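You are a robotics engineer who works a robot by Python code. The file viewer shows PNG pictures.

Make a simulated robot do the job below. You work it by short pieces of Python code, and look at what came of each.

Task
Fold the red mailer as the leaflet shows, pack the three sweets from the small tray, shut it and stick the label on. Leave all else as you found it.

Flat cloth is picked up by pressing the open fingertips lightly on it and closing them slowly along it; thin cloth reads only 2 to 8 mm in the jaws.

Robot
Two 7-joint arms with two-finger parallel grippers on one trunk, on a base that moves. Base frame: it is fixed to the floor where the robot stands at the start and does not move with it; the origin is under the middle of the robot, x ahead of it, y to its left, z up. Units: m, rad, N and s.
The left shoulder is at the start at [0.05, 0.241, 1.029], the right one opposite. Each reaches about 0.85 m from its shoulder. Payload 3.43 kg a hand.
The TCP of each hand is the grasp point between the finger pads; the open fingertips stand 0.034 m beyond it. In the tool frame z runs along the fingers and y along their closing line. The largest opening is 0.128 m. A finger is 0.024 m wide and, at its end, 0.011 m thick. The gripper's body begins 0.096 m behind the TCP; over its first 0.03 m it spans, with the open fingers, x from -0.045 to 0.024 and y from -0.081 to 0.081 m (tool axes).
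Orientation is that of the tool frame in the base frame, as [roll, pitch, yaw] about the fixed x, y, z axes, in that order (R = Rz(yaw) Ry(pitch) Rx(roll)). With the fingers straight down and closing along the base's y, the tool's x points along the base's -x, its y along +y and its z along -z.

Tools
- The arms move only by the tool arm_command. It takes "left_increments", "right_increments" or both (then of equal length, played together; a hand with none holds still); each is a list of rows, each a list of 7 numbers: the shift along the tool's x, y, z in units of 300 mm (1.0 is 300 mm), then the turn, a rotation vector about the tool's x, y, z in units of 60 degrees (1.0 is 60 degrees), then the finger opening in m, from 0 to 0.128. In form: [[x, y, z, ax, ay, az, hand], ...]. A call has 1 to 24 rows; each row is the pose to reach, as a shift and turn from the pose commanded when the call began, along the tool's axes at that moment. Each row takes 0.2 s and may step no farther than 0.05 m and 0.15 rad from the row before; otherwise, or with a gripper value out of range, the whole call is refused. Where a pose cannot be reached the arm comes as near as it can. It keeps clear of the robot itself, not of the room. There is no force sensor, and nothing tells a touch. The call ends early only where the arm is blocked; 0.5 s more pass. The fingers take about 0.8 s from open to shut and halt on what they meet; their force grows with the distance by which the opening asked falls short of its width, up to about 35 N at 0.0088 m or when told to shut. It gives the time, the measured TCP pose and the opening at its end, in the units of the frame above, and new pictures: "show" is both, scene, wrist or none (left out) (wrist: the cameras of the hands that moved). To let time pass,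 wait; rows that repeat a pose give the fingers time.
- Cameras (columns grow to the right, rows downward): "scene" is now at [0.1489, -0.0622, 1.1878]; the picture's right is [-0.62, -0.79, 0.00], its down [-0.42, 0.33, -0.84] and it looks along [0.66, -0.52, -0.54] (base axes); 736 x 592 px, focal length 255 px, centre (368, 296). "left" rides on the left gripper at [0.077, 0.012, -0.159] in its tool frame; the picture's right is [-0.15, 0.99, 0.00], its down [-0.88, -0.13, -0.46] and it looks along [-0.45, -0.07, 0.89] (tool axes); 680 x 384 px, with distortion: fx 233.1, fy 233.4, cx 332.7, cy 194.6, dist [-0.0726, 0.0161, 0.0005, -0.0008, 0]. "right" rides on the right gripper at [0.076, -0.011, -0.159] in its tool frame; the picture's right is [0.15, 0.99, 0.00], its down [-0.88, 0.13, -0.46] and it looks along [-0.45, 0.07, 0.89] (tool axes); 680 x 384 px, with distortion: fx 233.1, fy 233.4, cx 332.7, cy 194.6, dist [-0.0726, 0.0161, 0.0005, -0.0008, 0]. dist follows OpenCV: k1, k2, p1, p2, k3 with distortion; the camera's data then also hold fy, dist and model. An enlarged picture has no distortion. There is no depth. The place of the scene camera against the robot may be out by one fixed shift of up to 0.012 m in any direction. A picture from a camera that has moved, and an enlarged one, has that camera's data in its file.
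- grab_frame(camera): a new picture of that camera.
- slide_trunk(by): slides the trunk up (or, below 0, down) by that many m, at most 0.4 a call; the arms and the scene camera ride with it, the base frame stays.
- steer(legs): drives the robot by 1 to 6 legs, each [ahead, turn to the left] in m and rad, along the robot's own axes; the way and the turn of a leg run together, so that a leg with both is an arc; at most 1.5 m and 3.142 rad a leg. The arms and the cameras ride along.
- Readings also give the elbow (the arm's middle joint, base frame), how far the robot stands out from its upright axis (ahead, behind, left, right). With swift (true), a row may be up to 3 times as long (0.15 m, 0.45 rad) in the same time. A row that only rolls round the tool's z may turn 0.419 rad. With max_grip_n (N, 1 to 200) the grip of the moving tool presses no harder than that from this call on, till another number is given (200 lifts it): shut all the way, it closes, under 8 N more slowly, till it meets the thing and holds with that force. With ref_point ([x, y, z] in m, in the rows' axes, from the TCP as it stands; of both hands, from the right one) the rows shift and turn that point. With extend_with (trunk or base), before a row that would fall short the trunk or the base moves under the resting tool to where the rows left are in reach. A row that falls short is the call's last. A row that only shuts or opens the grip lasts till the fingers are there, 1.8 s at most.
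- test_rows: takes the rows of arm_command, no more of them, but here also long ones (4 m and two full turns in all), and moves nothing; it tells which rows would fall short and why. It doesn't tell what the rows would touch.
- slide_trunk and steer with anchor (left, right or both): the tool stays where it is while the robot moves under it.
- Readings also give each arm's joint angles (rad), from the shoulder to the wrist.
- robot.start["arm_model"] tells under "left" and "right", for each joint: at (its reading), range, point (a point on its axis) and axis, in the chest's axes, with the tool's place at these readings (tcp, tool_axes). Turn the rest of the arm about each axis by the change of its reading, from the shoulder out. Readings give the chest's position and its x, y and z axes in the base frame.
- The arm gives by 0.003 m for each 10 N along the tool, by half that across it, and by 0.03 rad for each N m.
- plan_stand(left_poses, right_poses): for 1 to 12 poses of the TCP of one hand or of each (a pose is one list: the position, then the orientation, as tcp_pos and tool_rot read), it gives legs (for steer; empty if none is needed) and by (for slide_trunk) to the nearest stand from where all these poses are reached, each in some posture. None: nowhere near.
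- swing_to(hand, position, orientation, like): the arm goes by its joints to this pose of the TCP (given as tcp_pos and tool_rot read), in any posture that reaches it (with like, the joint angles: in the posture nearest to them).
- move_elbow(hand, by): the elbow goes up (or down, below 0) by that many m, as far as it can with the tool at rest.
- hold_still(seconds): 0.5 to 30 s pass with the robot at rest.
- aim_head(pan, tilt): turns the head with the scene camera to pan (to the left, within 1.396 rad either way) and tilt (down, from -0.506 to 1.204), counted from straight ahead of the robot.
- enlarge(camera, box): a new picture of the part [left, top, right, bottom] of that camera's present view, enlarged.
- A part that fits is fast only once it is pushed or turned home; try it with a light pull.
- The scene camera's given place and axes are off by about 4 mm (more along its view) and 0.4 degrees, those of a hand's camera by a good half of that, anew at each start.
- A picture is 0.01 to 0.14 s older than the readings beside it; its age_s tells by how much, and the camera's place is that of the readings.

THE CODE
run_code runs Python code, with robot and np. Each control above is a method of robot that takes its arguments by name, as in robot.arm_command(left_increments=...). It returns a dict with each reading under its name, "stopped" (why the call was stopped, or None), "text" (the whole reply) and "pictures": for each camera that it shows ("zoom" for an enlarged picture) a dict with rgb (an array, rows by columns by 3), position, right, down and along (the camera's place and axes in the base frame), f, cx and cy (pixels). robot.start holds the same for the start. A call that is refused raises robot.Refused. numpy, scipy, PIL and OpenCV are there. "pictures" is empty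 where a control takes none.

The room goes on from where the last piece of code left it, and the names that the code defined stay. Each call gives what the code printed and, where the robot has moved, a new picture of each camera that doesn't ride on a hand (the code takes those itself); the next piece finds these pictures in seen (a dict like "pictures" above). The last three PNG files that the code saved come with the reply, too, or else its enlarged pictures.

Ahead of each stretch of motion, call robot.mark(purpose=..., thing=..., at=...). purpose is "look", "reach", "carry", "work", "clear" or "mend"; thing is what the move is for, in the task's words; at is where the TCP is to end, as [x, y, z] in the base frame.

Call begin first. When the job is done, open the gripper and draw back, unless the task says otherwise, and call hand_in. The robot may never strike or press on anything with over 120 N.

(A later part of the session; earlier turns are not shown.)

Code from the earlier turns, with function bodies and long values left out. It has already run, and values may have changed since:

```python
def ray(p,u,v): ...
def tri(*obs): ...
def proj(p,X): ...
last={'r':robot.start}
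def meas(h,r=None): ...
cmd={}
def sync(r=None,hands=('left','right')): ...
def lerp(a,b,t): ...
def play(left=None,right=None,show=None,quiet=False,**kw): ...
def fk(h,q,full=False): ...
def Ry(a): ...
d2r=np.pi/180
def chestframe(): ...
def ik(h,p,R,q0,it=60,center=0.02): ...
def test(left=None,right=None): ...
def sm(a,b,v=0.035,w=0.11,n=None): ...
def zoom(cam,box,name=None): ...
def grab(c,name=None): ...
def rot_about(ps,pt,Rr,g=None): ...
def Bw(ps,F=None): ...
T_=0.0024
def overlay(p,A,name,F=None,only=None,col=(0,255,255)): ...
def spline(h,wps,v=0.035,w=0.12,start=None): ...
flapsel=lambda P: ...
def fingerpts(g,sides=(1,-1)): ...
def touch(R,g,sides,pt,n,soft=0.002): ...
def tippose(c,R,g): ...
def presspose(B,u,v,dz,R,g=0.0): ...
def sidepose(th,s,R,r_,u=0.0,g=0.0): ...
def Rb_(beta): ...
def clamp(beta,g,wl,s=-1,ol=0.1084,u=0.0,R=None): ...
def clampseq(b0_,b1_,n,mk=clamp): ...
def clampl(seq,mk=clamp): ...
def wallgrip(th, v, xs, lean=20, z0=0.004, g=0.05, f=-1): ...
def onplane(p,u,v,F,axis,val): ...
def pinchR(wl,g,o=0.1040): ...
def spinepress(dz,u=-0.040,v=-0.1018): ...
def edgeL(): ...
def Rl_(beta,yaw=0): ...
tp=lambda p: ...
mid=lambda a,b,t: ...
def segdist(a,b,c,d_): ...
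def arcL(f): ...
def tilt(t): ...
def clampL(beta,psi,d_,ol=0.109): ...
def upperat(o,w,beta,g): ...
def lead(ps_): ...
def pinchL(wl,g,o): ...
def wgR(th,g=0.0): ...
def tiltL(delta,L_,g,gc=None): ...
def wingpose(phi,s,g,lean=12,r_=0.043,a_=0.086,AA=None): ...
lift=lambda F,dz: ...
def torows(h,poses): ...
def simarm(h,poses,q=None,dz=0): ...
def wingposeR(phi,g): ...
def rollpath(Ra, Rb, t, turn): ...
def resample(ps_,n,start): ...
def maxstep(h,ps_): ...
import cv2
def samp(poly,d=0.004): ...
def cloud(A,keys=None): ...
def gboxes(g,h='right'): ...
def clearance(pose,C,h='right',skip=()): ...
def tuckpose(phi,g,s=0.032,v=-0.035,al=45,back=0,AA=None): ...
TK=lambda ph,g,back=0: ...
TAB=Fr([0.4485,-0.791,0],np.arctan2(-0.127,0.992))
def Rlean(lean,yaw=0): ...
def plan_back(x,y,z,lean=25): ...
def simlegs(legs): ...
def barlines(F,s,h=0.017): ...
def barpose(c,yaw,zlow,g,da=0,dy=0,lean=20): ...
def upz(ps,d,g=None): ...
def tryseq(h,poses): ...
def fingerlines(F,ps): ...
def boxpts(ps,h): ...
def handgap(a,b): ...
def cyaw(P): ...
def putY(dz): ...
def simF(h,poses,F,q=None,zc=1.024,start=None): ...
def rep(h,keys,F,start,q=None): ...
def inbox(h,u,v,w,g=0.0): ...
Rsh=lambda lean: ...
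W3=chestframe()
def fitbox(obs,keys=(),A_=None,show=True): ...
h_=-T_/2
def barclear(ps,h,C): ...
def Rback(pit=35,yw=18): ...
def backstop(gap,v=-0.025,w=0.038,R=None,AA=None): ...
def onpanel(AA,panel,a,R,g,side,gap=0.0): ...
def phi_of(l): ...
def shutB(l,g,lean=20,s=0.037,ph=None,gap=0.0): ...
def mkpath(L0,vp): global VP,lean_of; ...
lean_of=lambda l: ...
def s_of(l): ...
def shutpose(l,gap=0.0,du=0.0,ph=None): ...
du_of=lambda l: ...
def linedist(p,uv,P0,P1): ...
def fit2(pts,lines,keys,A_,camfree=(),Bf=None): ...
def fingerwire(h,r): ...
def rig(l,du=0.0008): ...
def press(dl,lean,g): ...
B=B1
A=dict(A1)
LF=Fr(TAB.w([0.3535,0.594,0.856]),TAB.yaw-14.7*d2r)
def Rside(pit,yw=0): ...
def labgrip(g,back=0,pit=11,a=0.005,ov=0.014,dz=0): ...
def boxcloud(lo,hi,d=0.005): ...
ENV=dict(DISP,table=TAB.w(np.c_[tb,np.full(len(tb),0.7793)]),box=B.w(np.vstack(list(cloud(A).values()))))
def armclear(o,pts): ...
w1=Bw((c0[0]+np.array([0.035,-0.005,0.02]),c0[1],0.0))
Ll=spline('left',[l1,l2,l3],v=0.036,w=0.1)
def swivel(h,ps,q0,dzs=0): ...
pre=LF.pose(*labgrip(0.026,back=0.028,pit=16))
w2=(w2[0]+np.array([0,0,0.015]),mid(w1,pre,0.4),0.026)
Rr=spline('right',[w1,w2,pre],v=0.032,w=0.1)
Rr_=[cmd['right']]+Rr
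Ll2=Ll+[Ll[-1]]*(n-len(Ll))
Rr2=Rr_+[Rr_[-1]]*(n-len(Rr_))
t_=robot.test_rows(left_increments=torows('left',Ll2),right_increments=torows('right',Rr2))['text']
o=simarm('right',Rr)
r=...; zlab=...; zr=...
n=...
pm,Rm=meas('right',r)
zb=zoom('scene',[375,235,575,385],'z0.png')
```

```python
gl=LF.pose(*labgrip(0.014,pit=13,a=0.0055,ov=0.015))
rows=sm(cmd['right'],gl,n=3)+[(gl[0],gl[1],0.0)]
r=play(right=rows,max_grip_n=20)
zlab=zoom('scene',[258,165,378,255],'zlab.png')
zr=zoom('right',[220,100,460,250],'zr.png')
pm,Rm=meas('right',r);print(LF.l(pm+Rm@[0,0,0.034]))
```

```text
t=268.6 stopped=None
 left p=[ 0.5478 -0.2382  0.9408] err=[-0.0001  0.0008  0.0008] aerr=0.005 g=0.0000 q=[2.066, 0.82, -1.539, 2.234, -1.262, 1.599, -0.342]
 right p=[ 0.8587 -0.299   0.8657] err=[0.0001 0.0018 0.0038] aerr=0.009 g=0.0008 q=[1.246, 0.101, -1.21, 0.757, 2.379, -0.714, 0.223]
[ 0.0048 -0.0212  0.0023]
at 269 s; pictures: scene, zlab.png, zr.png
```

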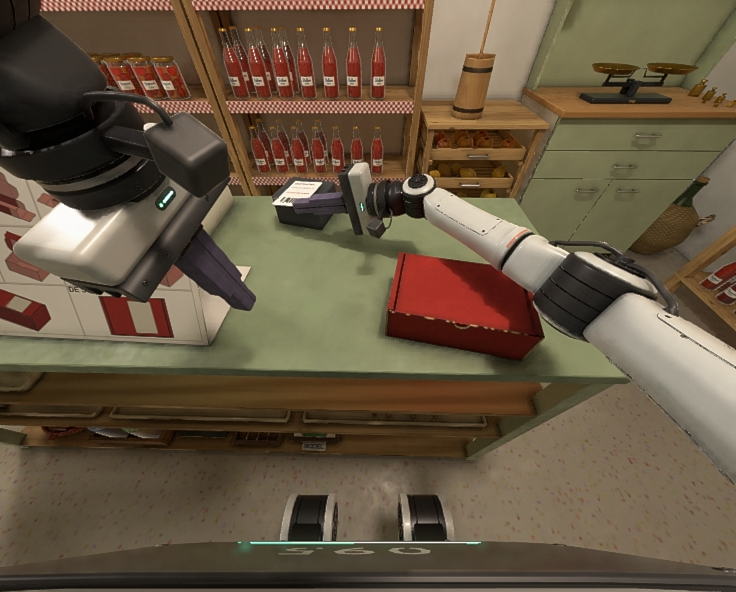

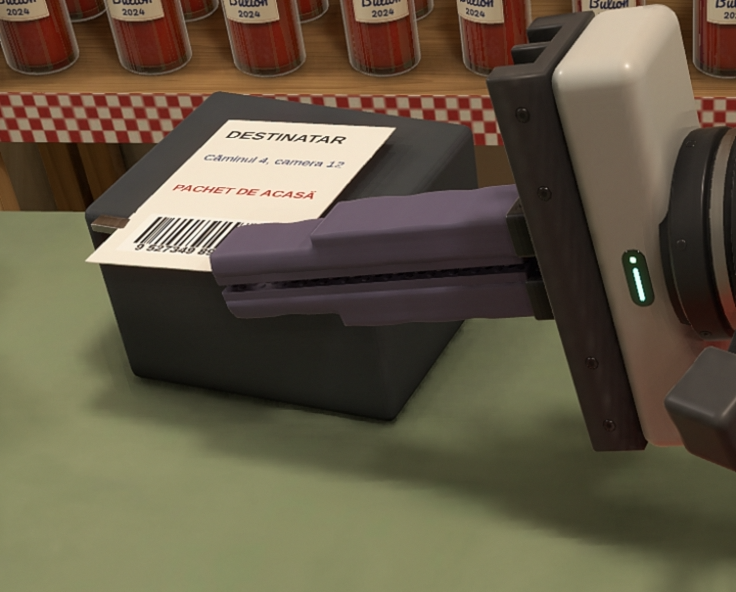

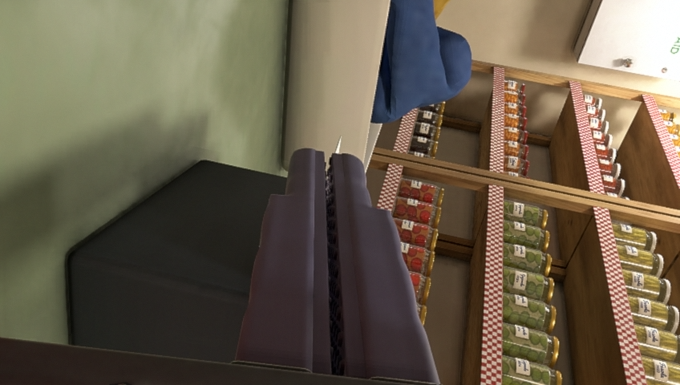

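```python
a=cmd['right'];b=(a[0]+LF.R@[-0.006,-0.004,0.04],a[1],0.0)
robot.mark(purpose='carry',thing='label',at=B.w([-0.052,-0.075,0.09]).tolist())
r=play(right=sm(a,b,n=4),max_grip_n=20)
zlab=zoom('scene',[258,150,378,240],'zlab.png')
zr=zoom('right',[220,100,460,250],'zr.png')
```

```text
t=269.7 stopped=None
 left p=[ 0.5483 -0.2381  0.9405] err=[0.0004 0.0009 0.0005] aerr=0.003 g=0.0000 q=[2.068, 0.819, -1.538, 2.232, -1.26, 1.6, -0.342]
 right p=[ 0.8506 -0.3023  0.9023] err=[-0.001  -0.      0.0004] aerr=0.007 g=0.0001 q=[1.326, 0.169, -1.288, 0.887, 2.386, -0.667, 0.358]
at 270 s; pictures: scene, zlab.png, zr.png
```

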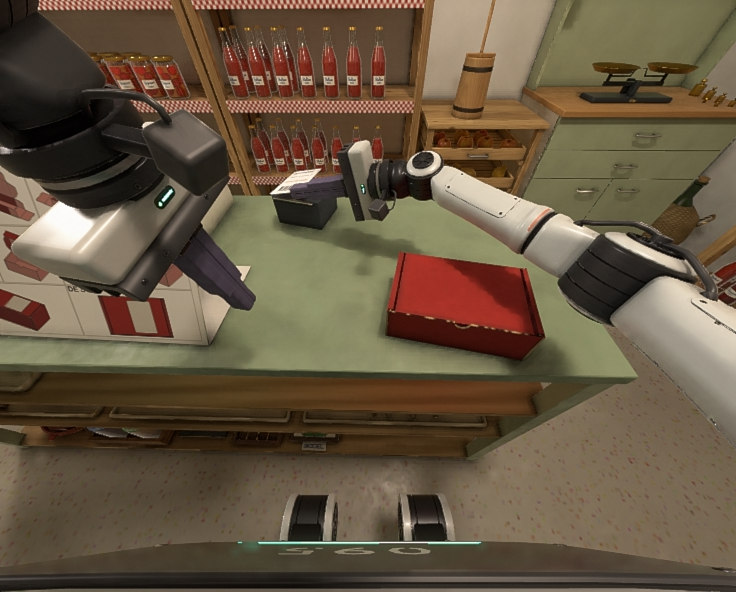

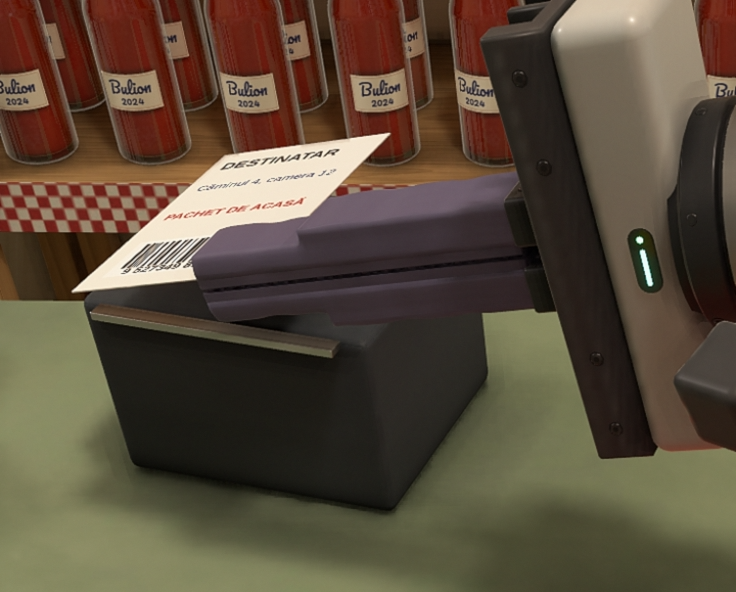

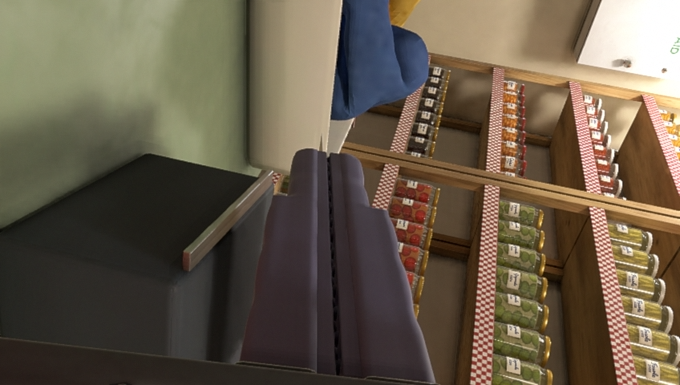

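```python
pm,Rm=meas('right',r);TF=type('T',(),{})()
def ontool(p,uv,pm,Rm):
    o,d=ray(p,*uv);o=Rm.T@(o-pm);d=Rm.T@d;return o-d*o[1]/d[1]
Q=np.array([ontool(zlab,uv,pm,Rm) for uv in((224,155),(390,133),(72,292))]);print(Q.round(4),np.linalg.norm(Q[0]-Q[1]),np.linalg.norm(Q[0]-Q[2]))
pts=[(zb,(58,301),'front',-.137,.1045,h_),(zb,(612,393),'front',-.137,-.1045,h_),(zb,(41,391),'base',-.070,.1084,-0.002),(zb,(542,483),'base',-.070,-.1084,-0.002),(zb,(97,86),'back',.138,.1045,h_),(zb,(114,89),'lid',.138,.0965,-T_),(zb,(532,145),'lid',.138,-.0965,-T_)]
B1,A1=fit2(pts,[],['front','back'],A)
overlay(zb,A1,'z.png',F=B1,only=['front','lid','sp'])
H=cv2.getPerspectiveTransform(np.float32([(166,214),(452,226),(494,397),(223,384)]),np.float32([(0.0705,0.1084),(0.0705,-0.1084),(-0.0705,-0.1084),(-0.0705,0.1084)]))
Lq=cv2.perspectiveTransform(np.float32([[(290,237),(388,241),(425,378),(331,373)]]),H)[0];print(Lq.round(4),Lq.mean(0).round(4))
```

```text
[[-0.1126  0.      0.0943]
 [-0.1106  0.      0.0177]
 [ 0.0033  0.      0.0943]] 0.07659160549551974 0.1158739295055047
du,dv mm [ 1.4 -0.1] dyaw 0.75 {'front': 90.1, 'back': 93.1} cam [] [-0. -0.  0. -0. -1.  1. -1. -1.  2.  2.  2. -0. -1. -1.]
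[[ 0.0563  0.0179]
 [ 0.0565 -0.0567]
 [-0.0567 -0.057 ]
 [-0.0562  0.0176]] [-0.     -0.0195]
at 270 s; pictures: z.png
```

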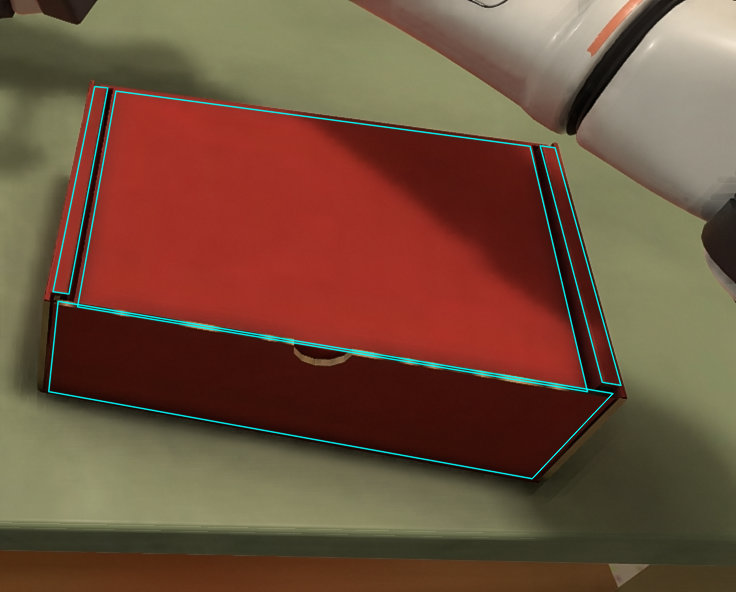

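```python
B=B1;A=dict(A1);A['lid']=181-A['back'];A['tuck']=88
ENV['box']=B.w(np.vstack(list(cloud(A).values())))
LABT=np.array([[-0.1115,0,0.0943],[-0.1115,0,0.0181],[0.004,0,0.0181],[0.004,0,0.0943]])  # far-left, far-right, near-right, near-left in the tool frame
WL=0.0680
def labplace(h,pit=11.5,g=0.0,du=0,dv=0,yw=0):
    R=Rside(pit,yw);e=(LABT[0]+LABT[3])/2
    return (np.array([0+du,-0.0195+0.038+dv,WL+h])-R@e,R,g)
RL=B.loc(cmd['left'])[1]
Rp=Rsh(10)
def lpress(u,v,h,g=0.0,R=None):
    R=Rp if R is None else R
    return (touch(R,g,(1,-1),np.array([u,v,WL+h]),np.array([0,0,1.])),R,g)
a=cmd['right'];hv=labplace(0.012)
r1=(a[0]+np.array([0,0,0.025])+TAB.R@[-0.04,-0.04,0],a[1],0.0)
r2=Bw((hv[0]+np.array([0.03,0.025,0.045]),hv[1],0.0))
Rr=spline('right',[r1,r2,Bw(hv)],v=0.034,w=0.1)
print([clearance(x,ENV,'right')[0] for x in Rr])
o=simarm('right',Rr);print(o[-1][0].round(2),max(x[1] for x in o),TAB.l(o[-1][2]).round(2),'arm-box',armclear(o,ENV['box']))
lh=lpress(-0.03,0.03,0.04)
Ll=[cmd['left']]*7+spline('left',[Bw(lh)],v=0.03,w=0.1)
n=max(len(Ll),len(Rr));Ll2=Ll+[Ll[-1]]*(n-len(Ll));Rr2=Rr+[Rr[-1]]*(n-len(Rr))
print(n,len(Ll),len(Rr),robot.test_rows(left_increments=torows('left',Ll2),right_increments=torows('right',Rr2))['text'])
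print([float(handgap(a_,b_)[0]) for a_,b_ in zip(Ll2,Rr2)])
labpts=lambda ps:ps[0]+samp(LABT[:,[0,2]],0.01)[::3]@ps[1][:,[0,2]].T
print([float(clearance(a_,{'lab':labpts(b_)},'left')[0][0]) for a_,b_ in zip(Ll2,Rr2)])
print(clearance(Bw(labplace(0)),ENV,'right'))
```

```text
[(np.float64(41.1), 'bar', 'f-1'), (np.float64(34.5), 'box', 'body2'), (np.float64(25.4), 'box', 'body2'), (np.float64(17.7), 'box', 'body'), (np.float64(17.2), 'box', 'body'), (np.float64(16.9), 'box', 'body'), (np.float64(16.6), 'box', 'body'), (np.float64(16.3), 'box', 'body'), (np.float64(16.1), 'box', 'body'), (np.float64(15.9), 'box', 'body'), (np.float64(14.8), 'box', 'body'), (np.float64(30.6), 'box', 'body'), (np.float64(54.3), 'box', 'f-1'), (np.float64(28.1), 'box', 'f-1'), (np.float64(13.0), 'box', 'f-1')]
[-0.32  1.2   0.23  2.06  2.5  -1.02  0.21] 9.795302283015293e-16 [-0.27 -0.13  0.92] arm-box 58.5
17 17 15 every row is in reach
[176.5, 173.4, 185.2, 200.1, 206.7, 203.2, 204.3, 196.5, 178.6, 162.1, 148.9, 139.7, 132.6, 117.5, 98.9, 71.7, 55.5]
[276.2, 254.5, 239.4, 228.0, 217.2, 203.9, 194.6, 177.6, 153.7, 131.3, 111.1, 94.8, 80.8, 63.8, 51.0, 30.8, 25.6]
[(np.float64(1.1), 'box', 'f-1'), (np.float64(29.1), 'table', 'body'), (np.float64(423.3), 'disp', 'f+1')]
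at 270 s; pictures: scene
```

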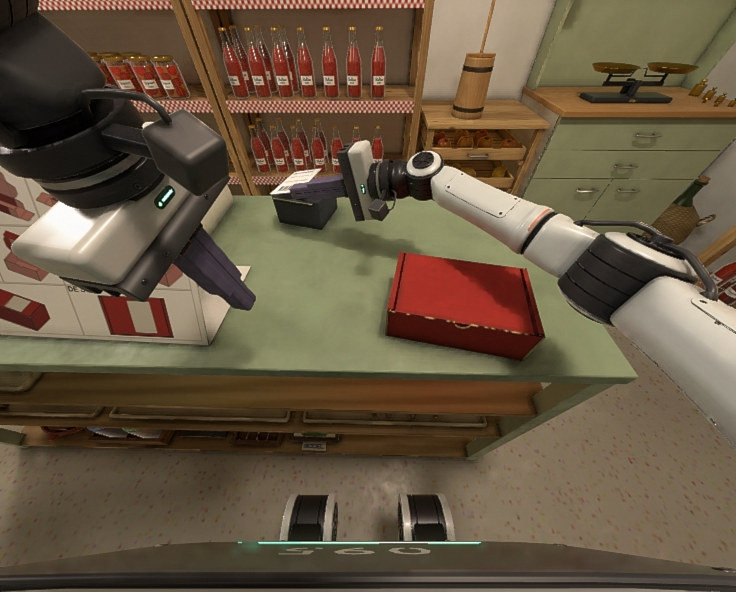

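```python
PIT=12.5
hv=labplace(0.010,pit=PIT)
r1=(a[0]+np.array([0,0,0.033])+TAB.R@[-0.035,-0.04,0],a[1],0.0)
r2=Bw((hv[0]+np.array([0.025,0.02,0.056]),hv[1],0.0))
Rr=spline('right',[r1,r2,Bw(hv)],v=0.033,w=0.1)
Rr=Rr[:-1]+sm(Rr[-2],Rr[-1],n=2)
print(min(clearance(x,ENV,'right')[0] for x in Rr[:-2]))
lh=lpress(-0.03,0.028,0.035)
Ll=[cmd['left']]*7+spline('left',[Bw(lh)],v=0.03,w=0.1)
n=max(len(Ll),len(Rr));Ll2=Ll+[Ll[-1]]*(n-len(Ll));Rr2=Rr+[Rr[-1]]*(n-len(Rr))
t_=robot.test_rows(left_increments=torows('left',Ll2),right_increments=torows('right',Rr2))['text'];print(n,t_)
print(min(float(clearance(a_,{'lab':labpts(b_)},'left')[0][0]) for a_,b_ in zip(Ll2,Rr2)),min(clearance(x,ENV,'left')[0] for x in Ll))
if 'short' not in t_:
    r=play(left=Ll,right=Rr,max_grip_n=20)
    zb=zoom('scene',[375,235,575,385],'z0.png')
    zl=zoom('left',[160,20,520,260],'zl.png')
    zr=zoom('right',[200,80,480,260],'zr.png')
```

```text
(np.float64(26.4), 'box', 'body')
18 every row is in reach
22.2 (np.float64(35.1), 'box', 'f+1')
STOPPED t: 272.1
left_tcp_pos: [0.5485, -0.2394, 0.9403]
left_tool_rot: [-2.927, 0.002, -1.882]
left_gripper_width: 0.0
left_joint angles: [2.084, 0.819, -1.552, 2.231, -1.253, 1.592, -0.347]
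left_elbow: [0.474, 0.0733, 1.1333]
right_tcp_pos: [0.8541, -0.3056, 0.9124]
right_tool_rot: [1.796, 0.02, 2.757]
right_gripper_width: 0.0001
right_joint angles: [1.164, 0.072, -0.808, 0.887, 1.82, -0.855, 0.508]
right_elbow: [0.4969, -0.635, 0.9111]
left joints allow a turn about the tool's z of: [2.618, -3.84]
right joints allow a turn about the tool's z of: [2.618, -3.491]
trunk travel left (down, up): [-0.194, 0.207]
robot x, y, heading: [0.1821, -0.35, -0.111]
stands out: [0.684, 0.28, 0.513, 0.323]
chest position: [0.1823, -0.3515, 1.0231]
chest axes: [[0.9944, -0.1061, 0.0001], [0.1061, 0.9944, -0.0001], [-0.0001, 0.0001, 1.0]]
head pan, tilt: [0.0, 0.85]
stopped in row 1 (right hand): the arm was blocked; the commanded pose is now the measured one
t=272.1 stopped=stopped in row 1 (right hand): the arm was blocked; the commanded pose is now the measured one
 left p=[ 0.5485 -0.2394  0.9403] err=[0. 0. 0.] aerr=0.000 g=0.0000 q=[2.084, 0.819, -1.552, 2.231, -1.253, 1.592, -0.347]
 right p=[ 0.8541 -0.3056  0.9124] err=[0. 0. 0.] aerr=0.000 g=0.0001 q=[1.164, 0.072, -0.808, 0.887, 1.82, -0.855, 0.508]
at 272 s; pictures: scene, z0.png, zl.png, zr.png
```

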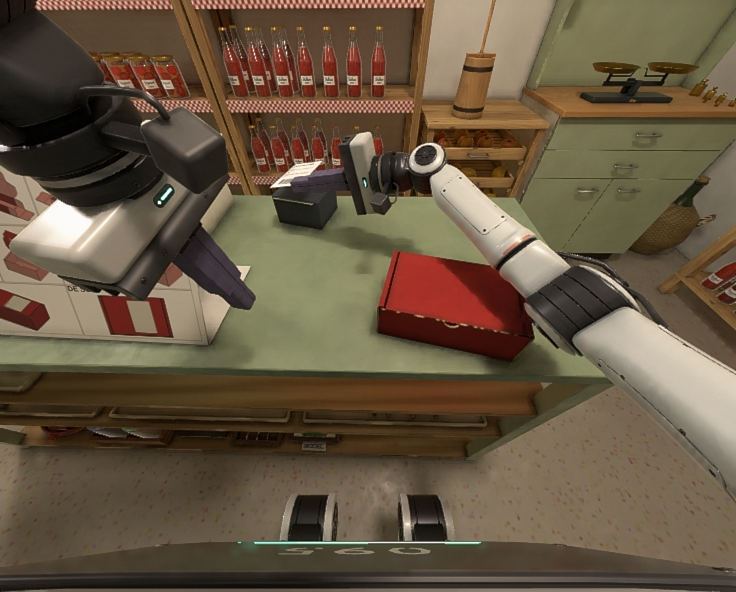

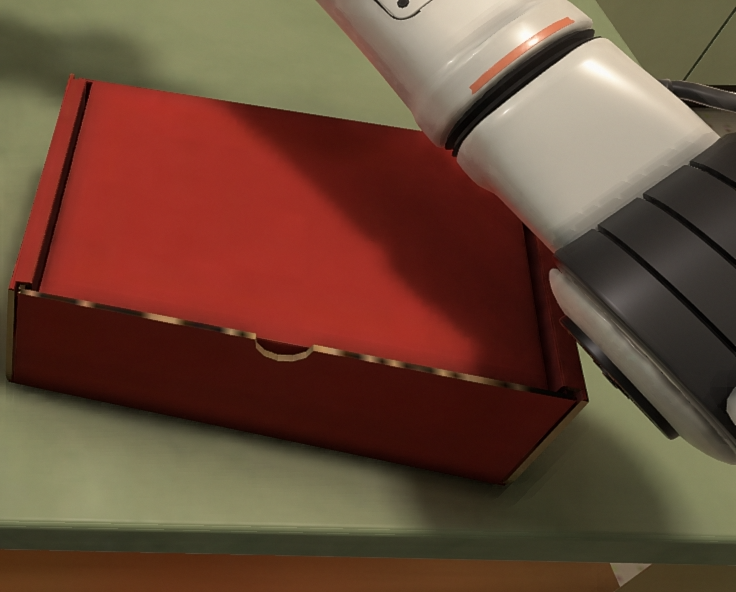

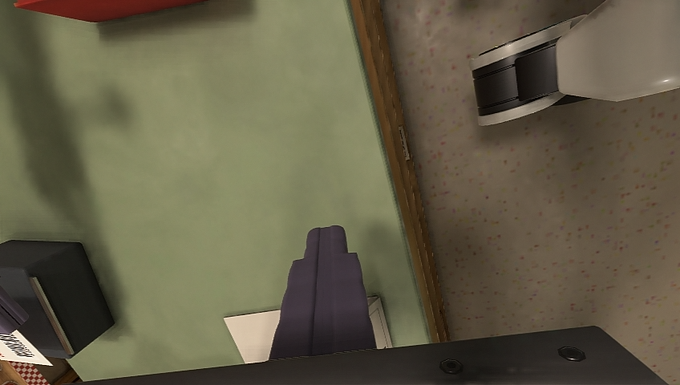

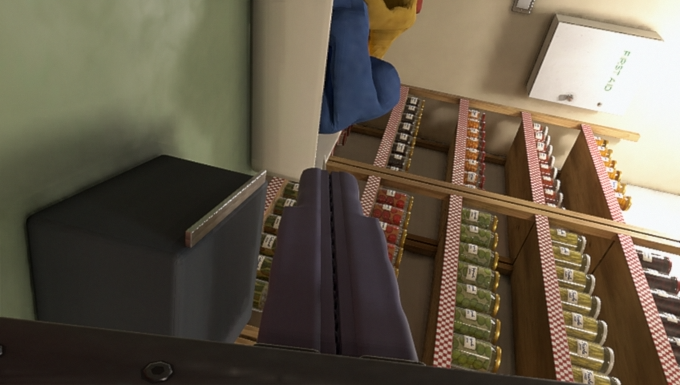

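```python
robot.mark(purpose='mend',thing='right elbow clear of the mailer',at=(cmd['right'][0]+[0,0,0.12]).tolist())
r=robot.slide_trunk(by=0.12);last['r']=r;sync(r,('left','right'));print(r['text'])
for h in cmd: cmd[h]=(cmd[h][0],cmd[h][1],0.0)
sc=grab('scene','s.png')
c_=proj(sc,B.w([0,0.01,0.04]))[0];print(c_)
zb=zoom('scene',[int(c_[0]-85),int(c_[1]-65),int(c_[0]+85),int(c_[1]+65)],'z0.png')
pm,Rm=meas('right',r);c_=proj(sc,pm+Rm@[-0.05,0,0.045])[0]
zlab=zoom('scene',[int(c_[0]-45),int(c_[1]-35),int(c_[0]+55),int(c_[1]+35)],'zlab.png')
```

```text
t: 274.1
left_tcp_pos: [0.5482, -0.2393, 1.0598]
left_tool_rot: [-2.928, 0.003, -1.882]
left_gripper_width: 0.0
left_joint angles: [2.082, 0.819, -1.552, 2.232, -1.255, 1.592, -0.344]
left_elbow: [0.4757, 0.0739, 1.2536]
right_tcp_pos: [0.8541, -0.3058, 1.0315]
right_tool_rot: [1.796, 0.019, 2.756]
right_gripper_width: 0.0001
right_joint angles: [1.164, 0.073, -0.815, 0.885, 1.827, -0.852, 0.508]
right_elbow: [0.4941, -0.636, 1.0314]
trunk travel left (down, up): [-0.314, 0.087]
robot x, y, heading: [0.1819, -0.35, -0.111]
stands out: [0.684, 0.28, 0.513, 0.323]
chest position: [0.184, -0.3514, 1.1416]
chest axes: [[0.9943, -0.1063, -0.0001], [0.1063, 0.9943, 0.0], [0.0001, 0.0, 1.0]]
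head pan, tilt: [0.0, 0.85]
[437.3281 335.8342]
at 274 s; pictures: scene, s.png, z0.png, zlab.png
```

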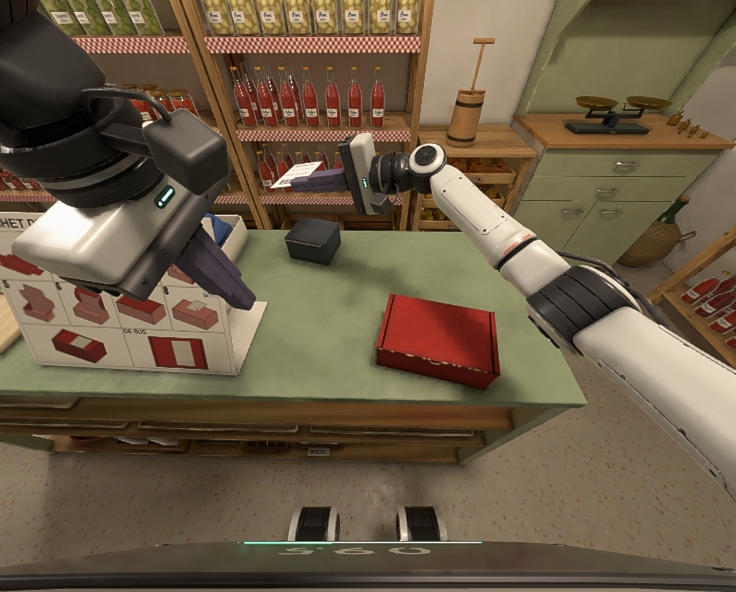

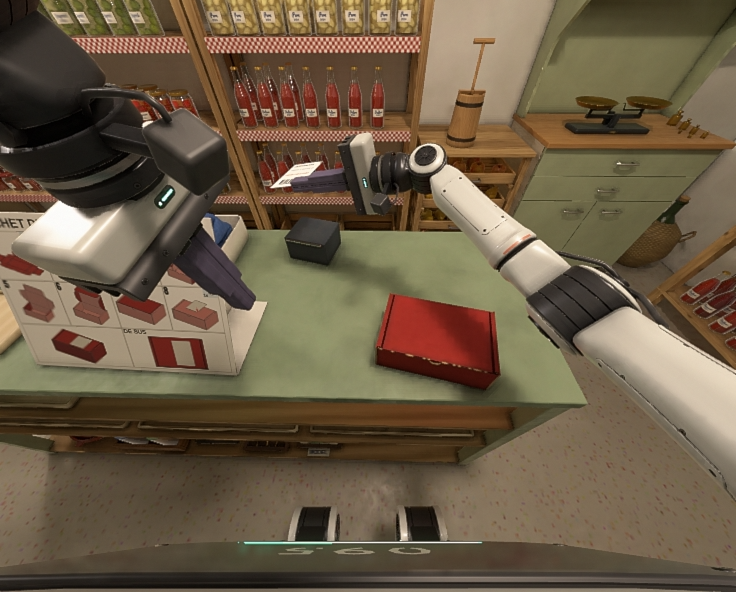

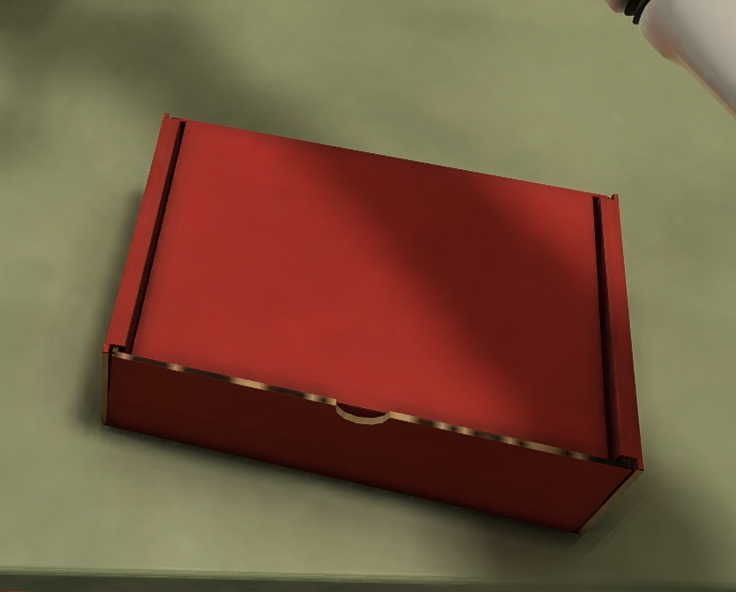

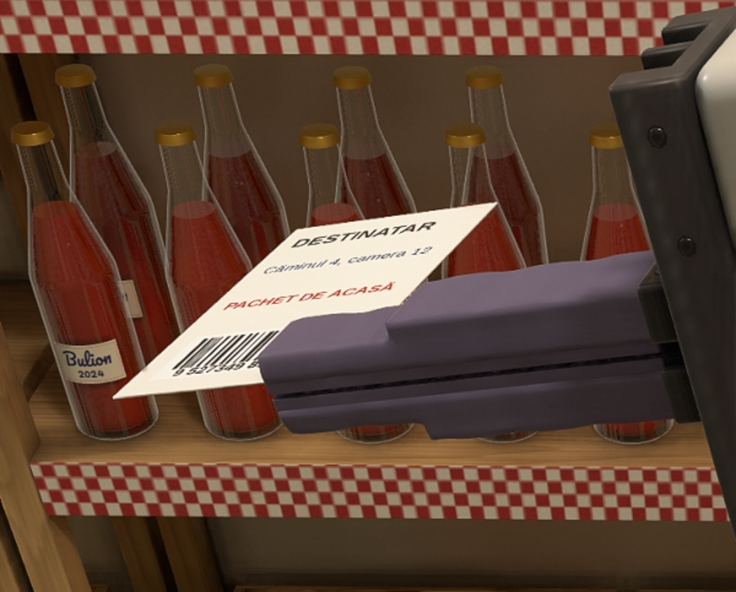

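```python
pts=[(zb,(115,354),'front',-.137,.1045,h_),(zb,(629,466),'front',-.137,-.1045,h_),(zb,(105,424),'base',-.070,.1084,-0.002),(zb,(578,533),'base',-.070,-.1084,-0.002),(zb,(171,117),'back',.138,.1045,h_),(zb,(187,121),'lid',.138,.0965,-T_),(zb,(593,195),'lid',.138,-.0965,-T_),(zb,(612,196),'back',.138,-.1045,h_)]
B,A=fit2(pts,[],['front','back'],A);A['lid']=181-A['back']
print(TAB.l(B.o),(B.yaw-TAB.yaw)/d2r)
ENV['box']=B.w(np.vstack(list(cloud(A).values())))
Q=np.array([ontool(zlab,uv,pm,Rm) for uv in((298,229),(496,202),(112,398))]);print(Q.round(4))
a=cmd['right'];hv=labplace(0.010,pit=PIT)
r2=Bw((hv[0]+np.array([0.012,0.008,0.075]),hv[1],0.0))
Rr=spline('right',[r2],v=0.036,w=0.1);Rr2=sm(Rr[-1],Bw(hv),n=4)
print(min(clearance(x,ENV,'right')[0] for x in Rr))
o=simarm('right',Rr+Rr2)
sh=W3.w([0.05,-0.241,r['chest position'][2]+0.005])
def circle_clear(wr):
    d=np.linalg.norm(wr-sh);ax=(wr-sh)/d;rho=np.sqrt(max(0.305**2-(d/2)**2,0));e1=np.cross(ax,[0,0,1]);e1/=np.linalg.norm(e1);e2=np.cross(ax,e1)
    P=np.array([(sh+wr)/2+rho*(np.cos(t)*e1+np.sin(t)*e2) for t in np.linspace(0,2*np.pi,36)]);E=np.vstack([ENV['box'][::9],ENV['table']])
    return round(float(np.linalg.norm(P[:,None]-E[None],axis=2).min()-0.08),3)
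for x in o[::2]+[o[-1]]: print(x[0].round(2),round(x[1],4),TAB.l(x[2]).round(2),circle_clear(x[3]))
test(right=Rr+Rr2)
```

```text
du,dv mm [-0.9 13. ] dyaw -1.95 {'front': 89.1, 'back': 92.5} cam [] [-0. -1.  1.  0. -2. -1.  2.  0.  3.  2.  3. -1. -2. -2. -4.  2.]
[0.1208 0.2711 0.783 ] -12.645826841491903
[[-0.1148  0.      0.0943]
 [-0.1133  0.      0.0191]
 [ 0.0007  0.      0.0961]]
(np.float64(59.5), 'box', 'body')
[ 1.11  0.15 -0.83  1.03  1.81 -0.84  0.57] 0.0 [0.02 0.14 1.02] 0.062
[ 0.98  0.37 -0.82  1.36  1.8  -0.81  0.68] 0.0 [-0.01  0.07  0.99] 0.033
[ 0.85  0.56 -0.77  1.6   1.84 -0.81  0.7 ] 0.0 [-0.05  0.01  0.97] 0.044
[ 0.69  0.74 -0.68  1.79  1.93 -0.81  0.65] 0.0 [-0.1  -0.04  0.97] 0.069
[ 0.48  0.93 -0.54  1.92  2.08 -0.82  0.53] 0.0 [-0.15 -0.08  0.98] 0.085
[ 0.17  1.1  -0.33  2.01  2.29 -0.84  0.32] 0.0 [-0.21 -0.11  1.  ] 0.082
[-0.2   1.23 -0.04  2.04  2.49 -0.88  0.1 ] 0.0 [-0.26 -0.13  1.03] 0.068
[-0.24  1.16 -0.08  1.99  2.46 -0.9   0.02] 0.0 [-0.27 -0.12  1.02] 0.071
[-0.25  1.1  -0.13  1.93  2.43 -0.93 -0.07] 0.0 [-0.27 -0.11  1.  ] 0.071
[-0.25  1.1  -0.13  1.93  2.43 -0.93 -0.07] 0.0 [-0.27 -0.11  1.  ] 0.071
right every row is in reach
at 274 s; pictures: scene
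```

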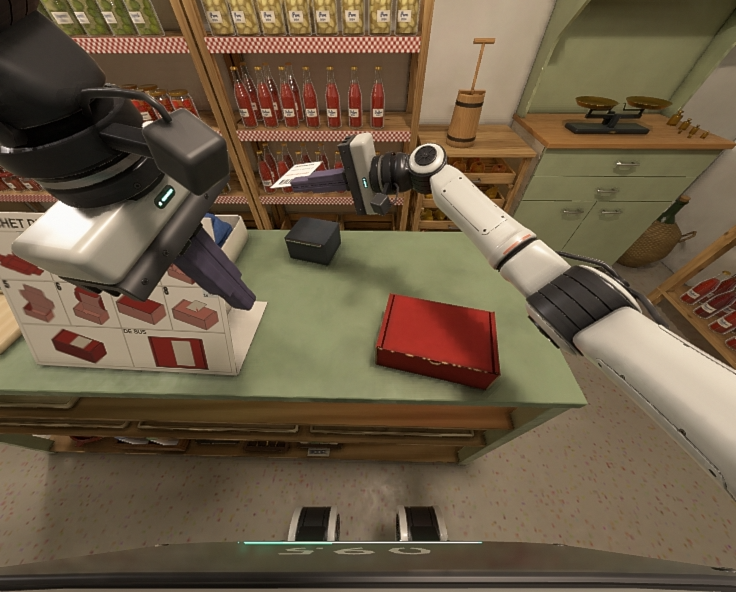

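```python
lh=lpress(-0.03,0.028,0.035)
RR=Rr+Rr2
Lm=spline('left',[Bw((lh[0]+np.array([-0.01,0.04,0.04]),lh[1],0.0)),Bw(lh)],v=0.028,w=0.1)
Ll=[cmd['left']]*max(0,len(RR)-len(Lm)+1)+Lm
n=max(len(Ll),len(RR));Ll2=Ll+[Ll[-1]]*(n-len(Ll));RR2=RR+[RR[-1]]*(n-len(RR))
t_=robot.test_rows(left_increments=torows('left',Ll2),right_increments=torows('right',RR2))['text'];print(n,t_)
cl=min(float(clearance(a_,{'lab':labpts(b_)},'left')[0][0]) for a_,b_ in zip(Ll2,RR2));hg=min(handgap(a_,b_)[0] for a_,b_ in zip(Ll2,RR2));print(cl,hg)
if 'short' not in t_ and cl>12 and hg>25:
    robot.mark(purpose='carry',thing='label',at=Bw(labplace(0,pit=PIT))[0].tolist())
    r=play(left=Ll,right=RR,max_grip_n=20)
    zb=zoom('scene',[352,270,522,400],'z0.png')
    zl=zoom('left',[160,20,520,280],'zl.png')
    zr=zoom('right',[200,80,480,260],'zr.png')
```

```text
18 every row is in reach
22.2 52.9
t=278.2 stopped=None
 left p=[ 0.5823 -0.4985  0.9189] err=[ 0.0011  0.0013 -0.0013] aerr=0.005 g=0.0000 q=[1.777, -0.07, -1.752, 1.536, -1.531, 1.351, -0.213]
 right p=[ 0.526  -0.5875  0.8833] err=[-0.0012  0.0007  0.0019] aerr=0.007 g=0.0001 q=[-0.255, 1.068, -0.098, 1.929, 2.382, -0.949, -0.031]
at 278 s; pictures: scene, z0.png, zl.png, zr.png
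```

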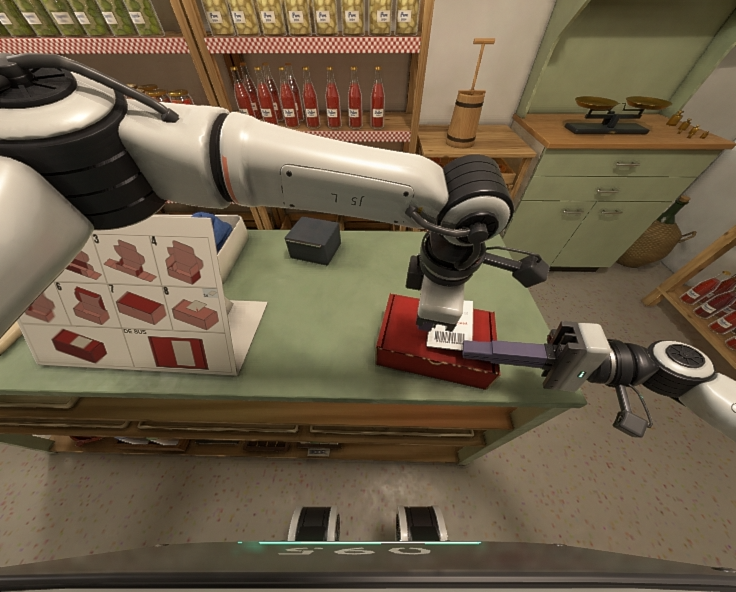

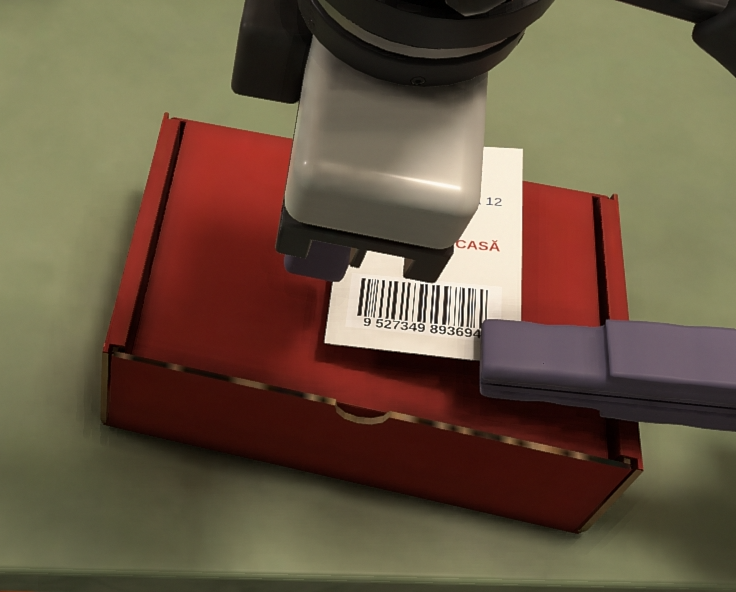

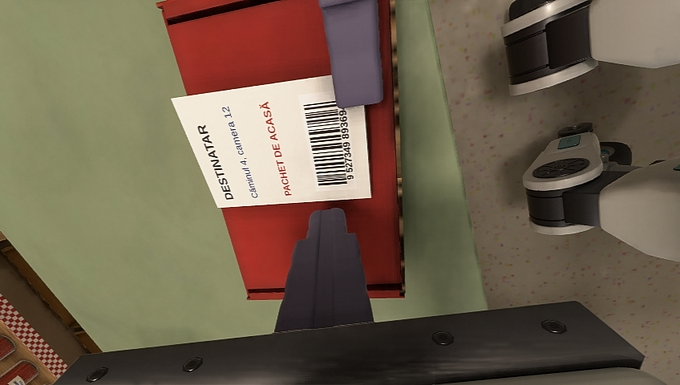

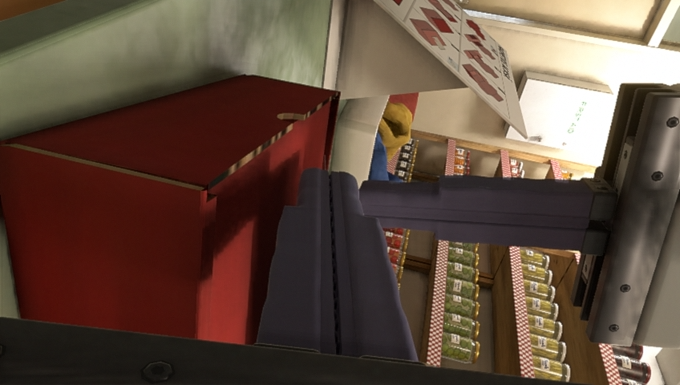

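```python
pm,Rm=meas('right',r)
print('model',np.array([B.l(pm+Rm@q) for q in LABT]).round(4))
print('scene NL',B.l(pm+Rm@ontool(zb,(324,343),pm,Rm)).round(4),'FR',B.l(pm+Rm@ontool(zb,(523,148),pm,Rm)).round(4))
for n,uv in(('FL',(218,208)),('FR',(171,98)),('NL',(371,197))): print('left',n,B.l(pm+Rm@ontool(zl,uv,pm,Rm)).round(4))
for n,uv,w in(('side back-left outer',(247,299),0.069),('side front-left outer',(405,297),0.069),('side back-right outer',(157,3),0.069),('back edge',(233,250),0.0687),('back edge',(175,55),0.0687),('front wall',(400,200),0.0665),('front wall',(394,30),0.0665)):
    print(n,onplane(zl,*uv,B,2,w).round(4))
print(tri((zb,324,343),(zl,371,197))[1],B.l(tri((zb,324,343),(zl,371,197))[0]),B.l(tri((zb,523,148),(zl,171,98))[0]))
zr2=zoom('right',[270,95,360,190],'zr.png')
```

```text
model [[ 0.0567  0.0185  0.0803]
 [ 0.0565 -0.0558  0.097 ]
 [-0.059  -0.0556  0.0963]
 [-0.0588  0.0187  0.0796]]
scene NL [-0.0517  0.0197  0.0794] FR [ 0.061  -0.057   0.0973]
left FL [0.0588 0.0132 0.0815]
left FR [ 0.0571 -0.0609  0.0981]
left NL [-0.0543  0.0147  0.0805]
side back-left outer [0.0654 0.1035 0.069 ]
side front-left outer [-0.0742  0.1037  0.069 ]
side back-right outer [ 0.0655 -0.1129  0.069 ]
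back edge [0.0648 0.0541 0.0687]
back edge [ 0.0642 -0.0858  0.0687]
front wall [-0.0732  0.0229  0.0665]
front wall [-0.0735 -0.0768  0.0665]
[0.0025, 0.0025] [-0.0525  0.0177  0.0777] [ 0.0625 -0.0596  0.0933]
at 278 s; pictures: zr.png
```

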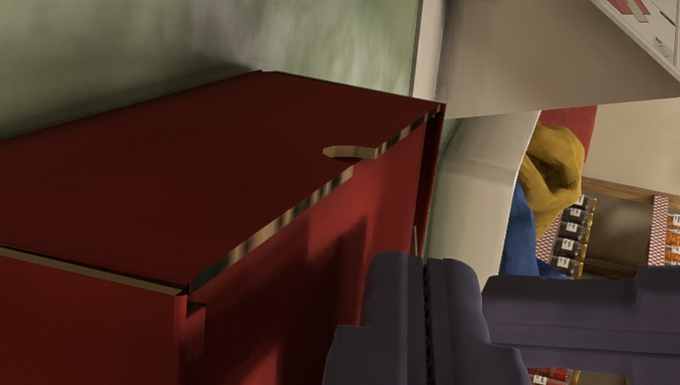

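```python
ps=labplace(-0.0016,pit=PIT,du=-0.0055,yw=0.7)
e=ps[0]+ps[1]@((LABT[0]+LABT[3])/2);ps=rot_about(ps,e,Ry(-0.8*d2r))
above=(ps[0]+[0,0,0.006],ps[1],0.0)
Rr=[Bw(lerp(B.loc(cmd['right']),above,0.6)),Bw(above),Bw((ps[0]+[0,0,0.002],ps[1],0.0)),Bw(ps)]
lp=lpress(-0.032,0.0215,0.0008)
Ll=sm(cmd['left'],Bw((lp[0]+[0,0,0.007],lp[1],0.0)),n=4)+[Bw((lp[0]+[0,0,0.0025],lp[1],0.0)),Bw(lp)]
r=play(left=Ll,right=Rr,max_grip_n=20)
zb=zoom('scene',[352,270,522,400],'z0.png')
zl=zoom('left',[160,20,520,280],'zl.png')
zr2=zoom('right',[270,95,380,190],'zr.png')
pm,Rm=meas('right',r);print(np.array([B.l(pm+Rm@q) for q in LABT]).round(4))
pl,Rl=meas('left',r);print(B.l((pl+fingerpts(0)@Rl.T))[:,2].min())
```

```text
t=279.8 stopped=None
 left p=[ 0.5778 -0.5045  0.887 ] err=[0.0007 0.0007 0.001 ] aerr=0.004 g=0.0000 q=[1.726, -0.094, -1.798, 1.529, -1.581, 1.304, -0.183]
 right p=[ 0.5224 -0.5879  0.8704] err=[-0.0002 -0.0007  0.0013] aerr=0.002 g=0.0001 q=[-0.258, 1.044, -0.112, 1.902, 2.37, -0.974, -0.072]
[[ 0.0522  0.0185  0.0682]
 [ 0.053  -0.0558  0.0848]
 [-0.0625 -0.0573  0.0834]
 [-0.0632  0.0171  0.0668]]
0.06975852474425237
at 280 s; pictures: scene, z0.png, zl.png, zr.png
```

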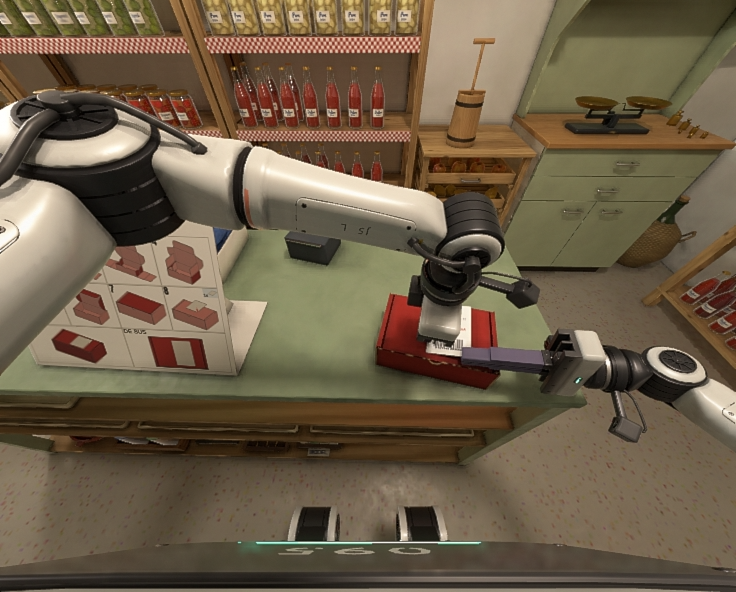

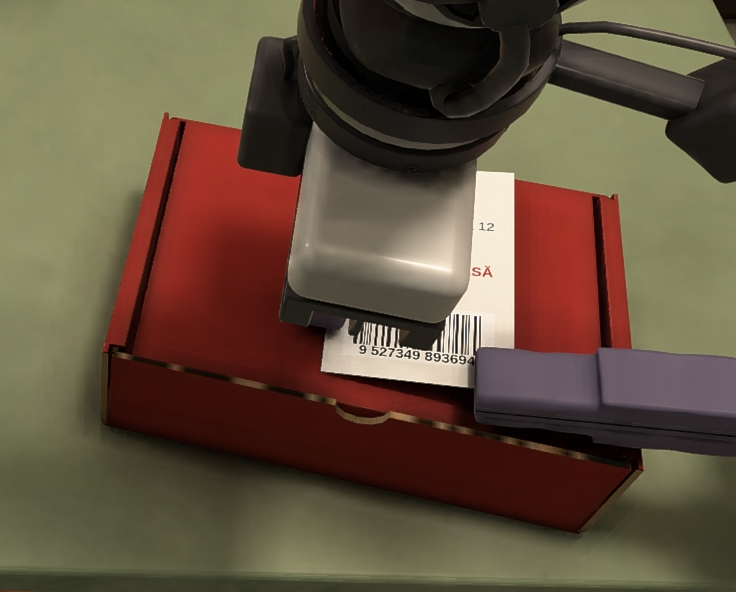

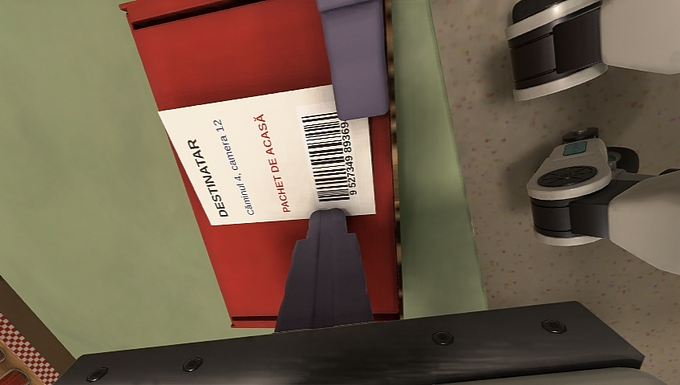

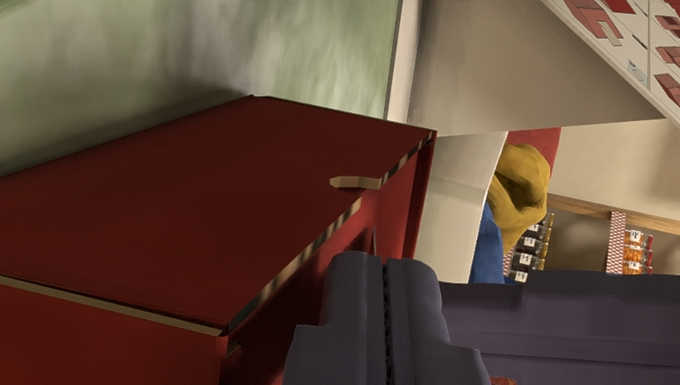

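```python
bl=onplane(zl,231,327,B,2,0.069);br=onplane(zl,120,6,B,2,0.069);fl=onplane(zl,403,319,B,2,0.069);print(bl.round(4),br.round(4),fl.round(4))
off=np.array([(bl[0]+fl[0])/2,(bl[1]+br[1])/2,0]);print(off)
for n,uv in(('FL',(210,225)),('NL',(375,213))): print(n,(onplane(zl,*uv,B,2,0.0675)-off).round(4))
print('finger',(onplane(zl,327,209,B,2,0.069)-off).round(4))
print('scene NL',onplane(zb,321,371,B,2,0.067).round(4))
zf=zoom('left',[305,110,365,155],'zf.png')
```

```text
[0.0663 0.1043 0.069 ] [ 0.0661 -0.1116  0.069 ] [-0.0734  0.0954  0.069 ]
[-0.0035 -0.0036  0.    ]
FL [0.0598 0.0181 0.0675]
NL [-0.0556  0.0178  0.0675]
finger [-0.0259  0.0124  0.069 ]
scene NL [-0.0577  0.0183  0.067 ]
at 280 s; pictures: zf.png
```

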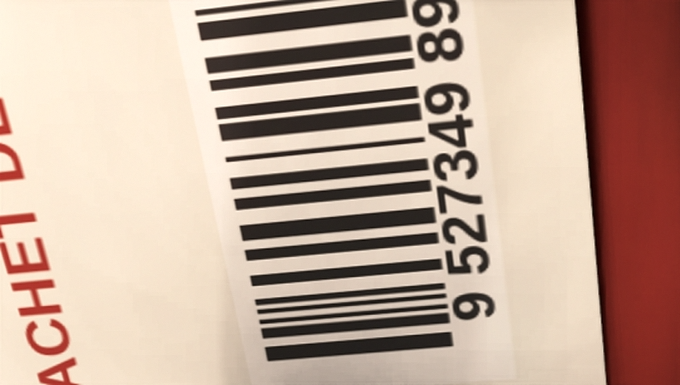

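```python
a=cmd['right'];op=(a[0],a[1],0.006);out=(a[0]-a[1][:,2]*0.034,a[1],0.006)
robot.mark(purpose='clear',thing='label',at=out[0].tolist())
l0=cmd['left'];l1=upz(l0,-0.0012)
r=play(left=[l0,upz(l0,-0.0006),upz(l0,-0.0008),l1,l1],right=[op]+sm(op,out,n=4))
zb=zoom('scene',[352,270,522,400],'z0.png')
zl=zoom('left',[160,20,520,280],'zl.png')
zr2=zoom('right',[270,85,380,190],'zr.png')
```

```text
t=281.7 stopped=None
 left p=[ 0.5779 -0.5041  0.8849] err=[0.0008 0.0011 0.0001] aerr=0.004 g=0.0000 q=[1.723, -0.094, -1.801, 1.531, -1.583, 1.302, -0.183]
 right p=[ 0.5115 -0.6191  0.8774] err=[-0.     -0.0005  0.001 ] aerr=0.006 g=0.0059 q=[-0.365, 1.091, 0.01, 1.869, 2.45, -1.047, -0.127]
at 282 s; pictures: scene, z0.png, zl.png, zr.png
```

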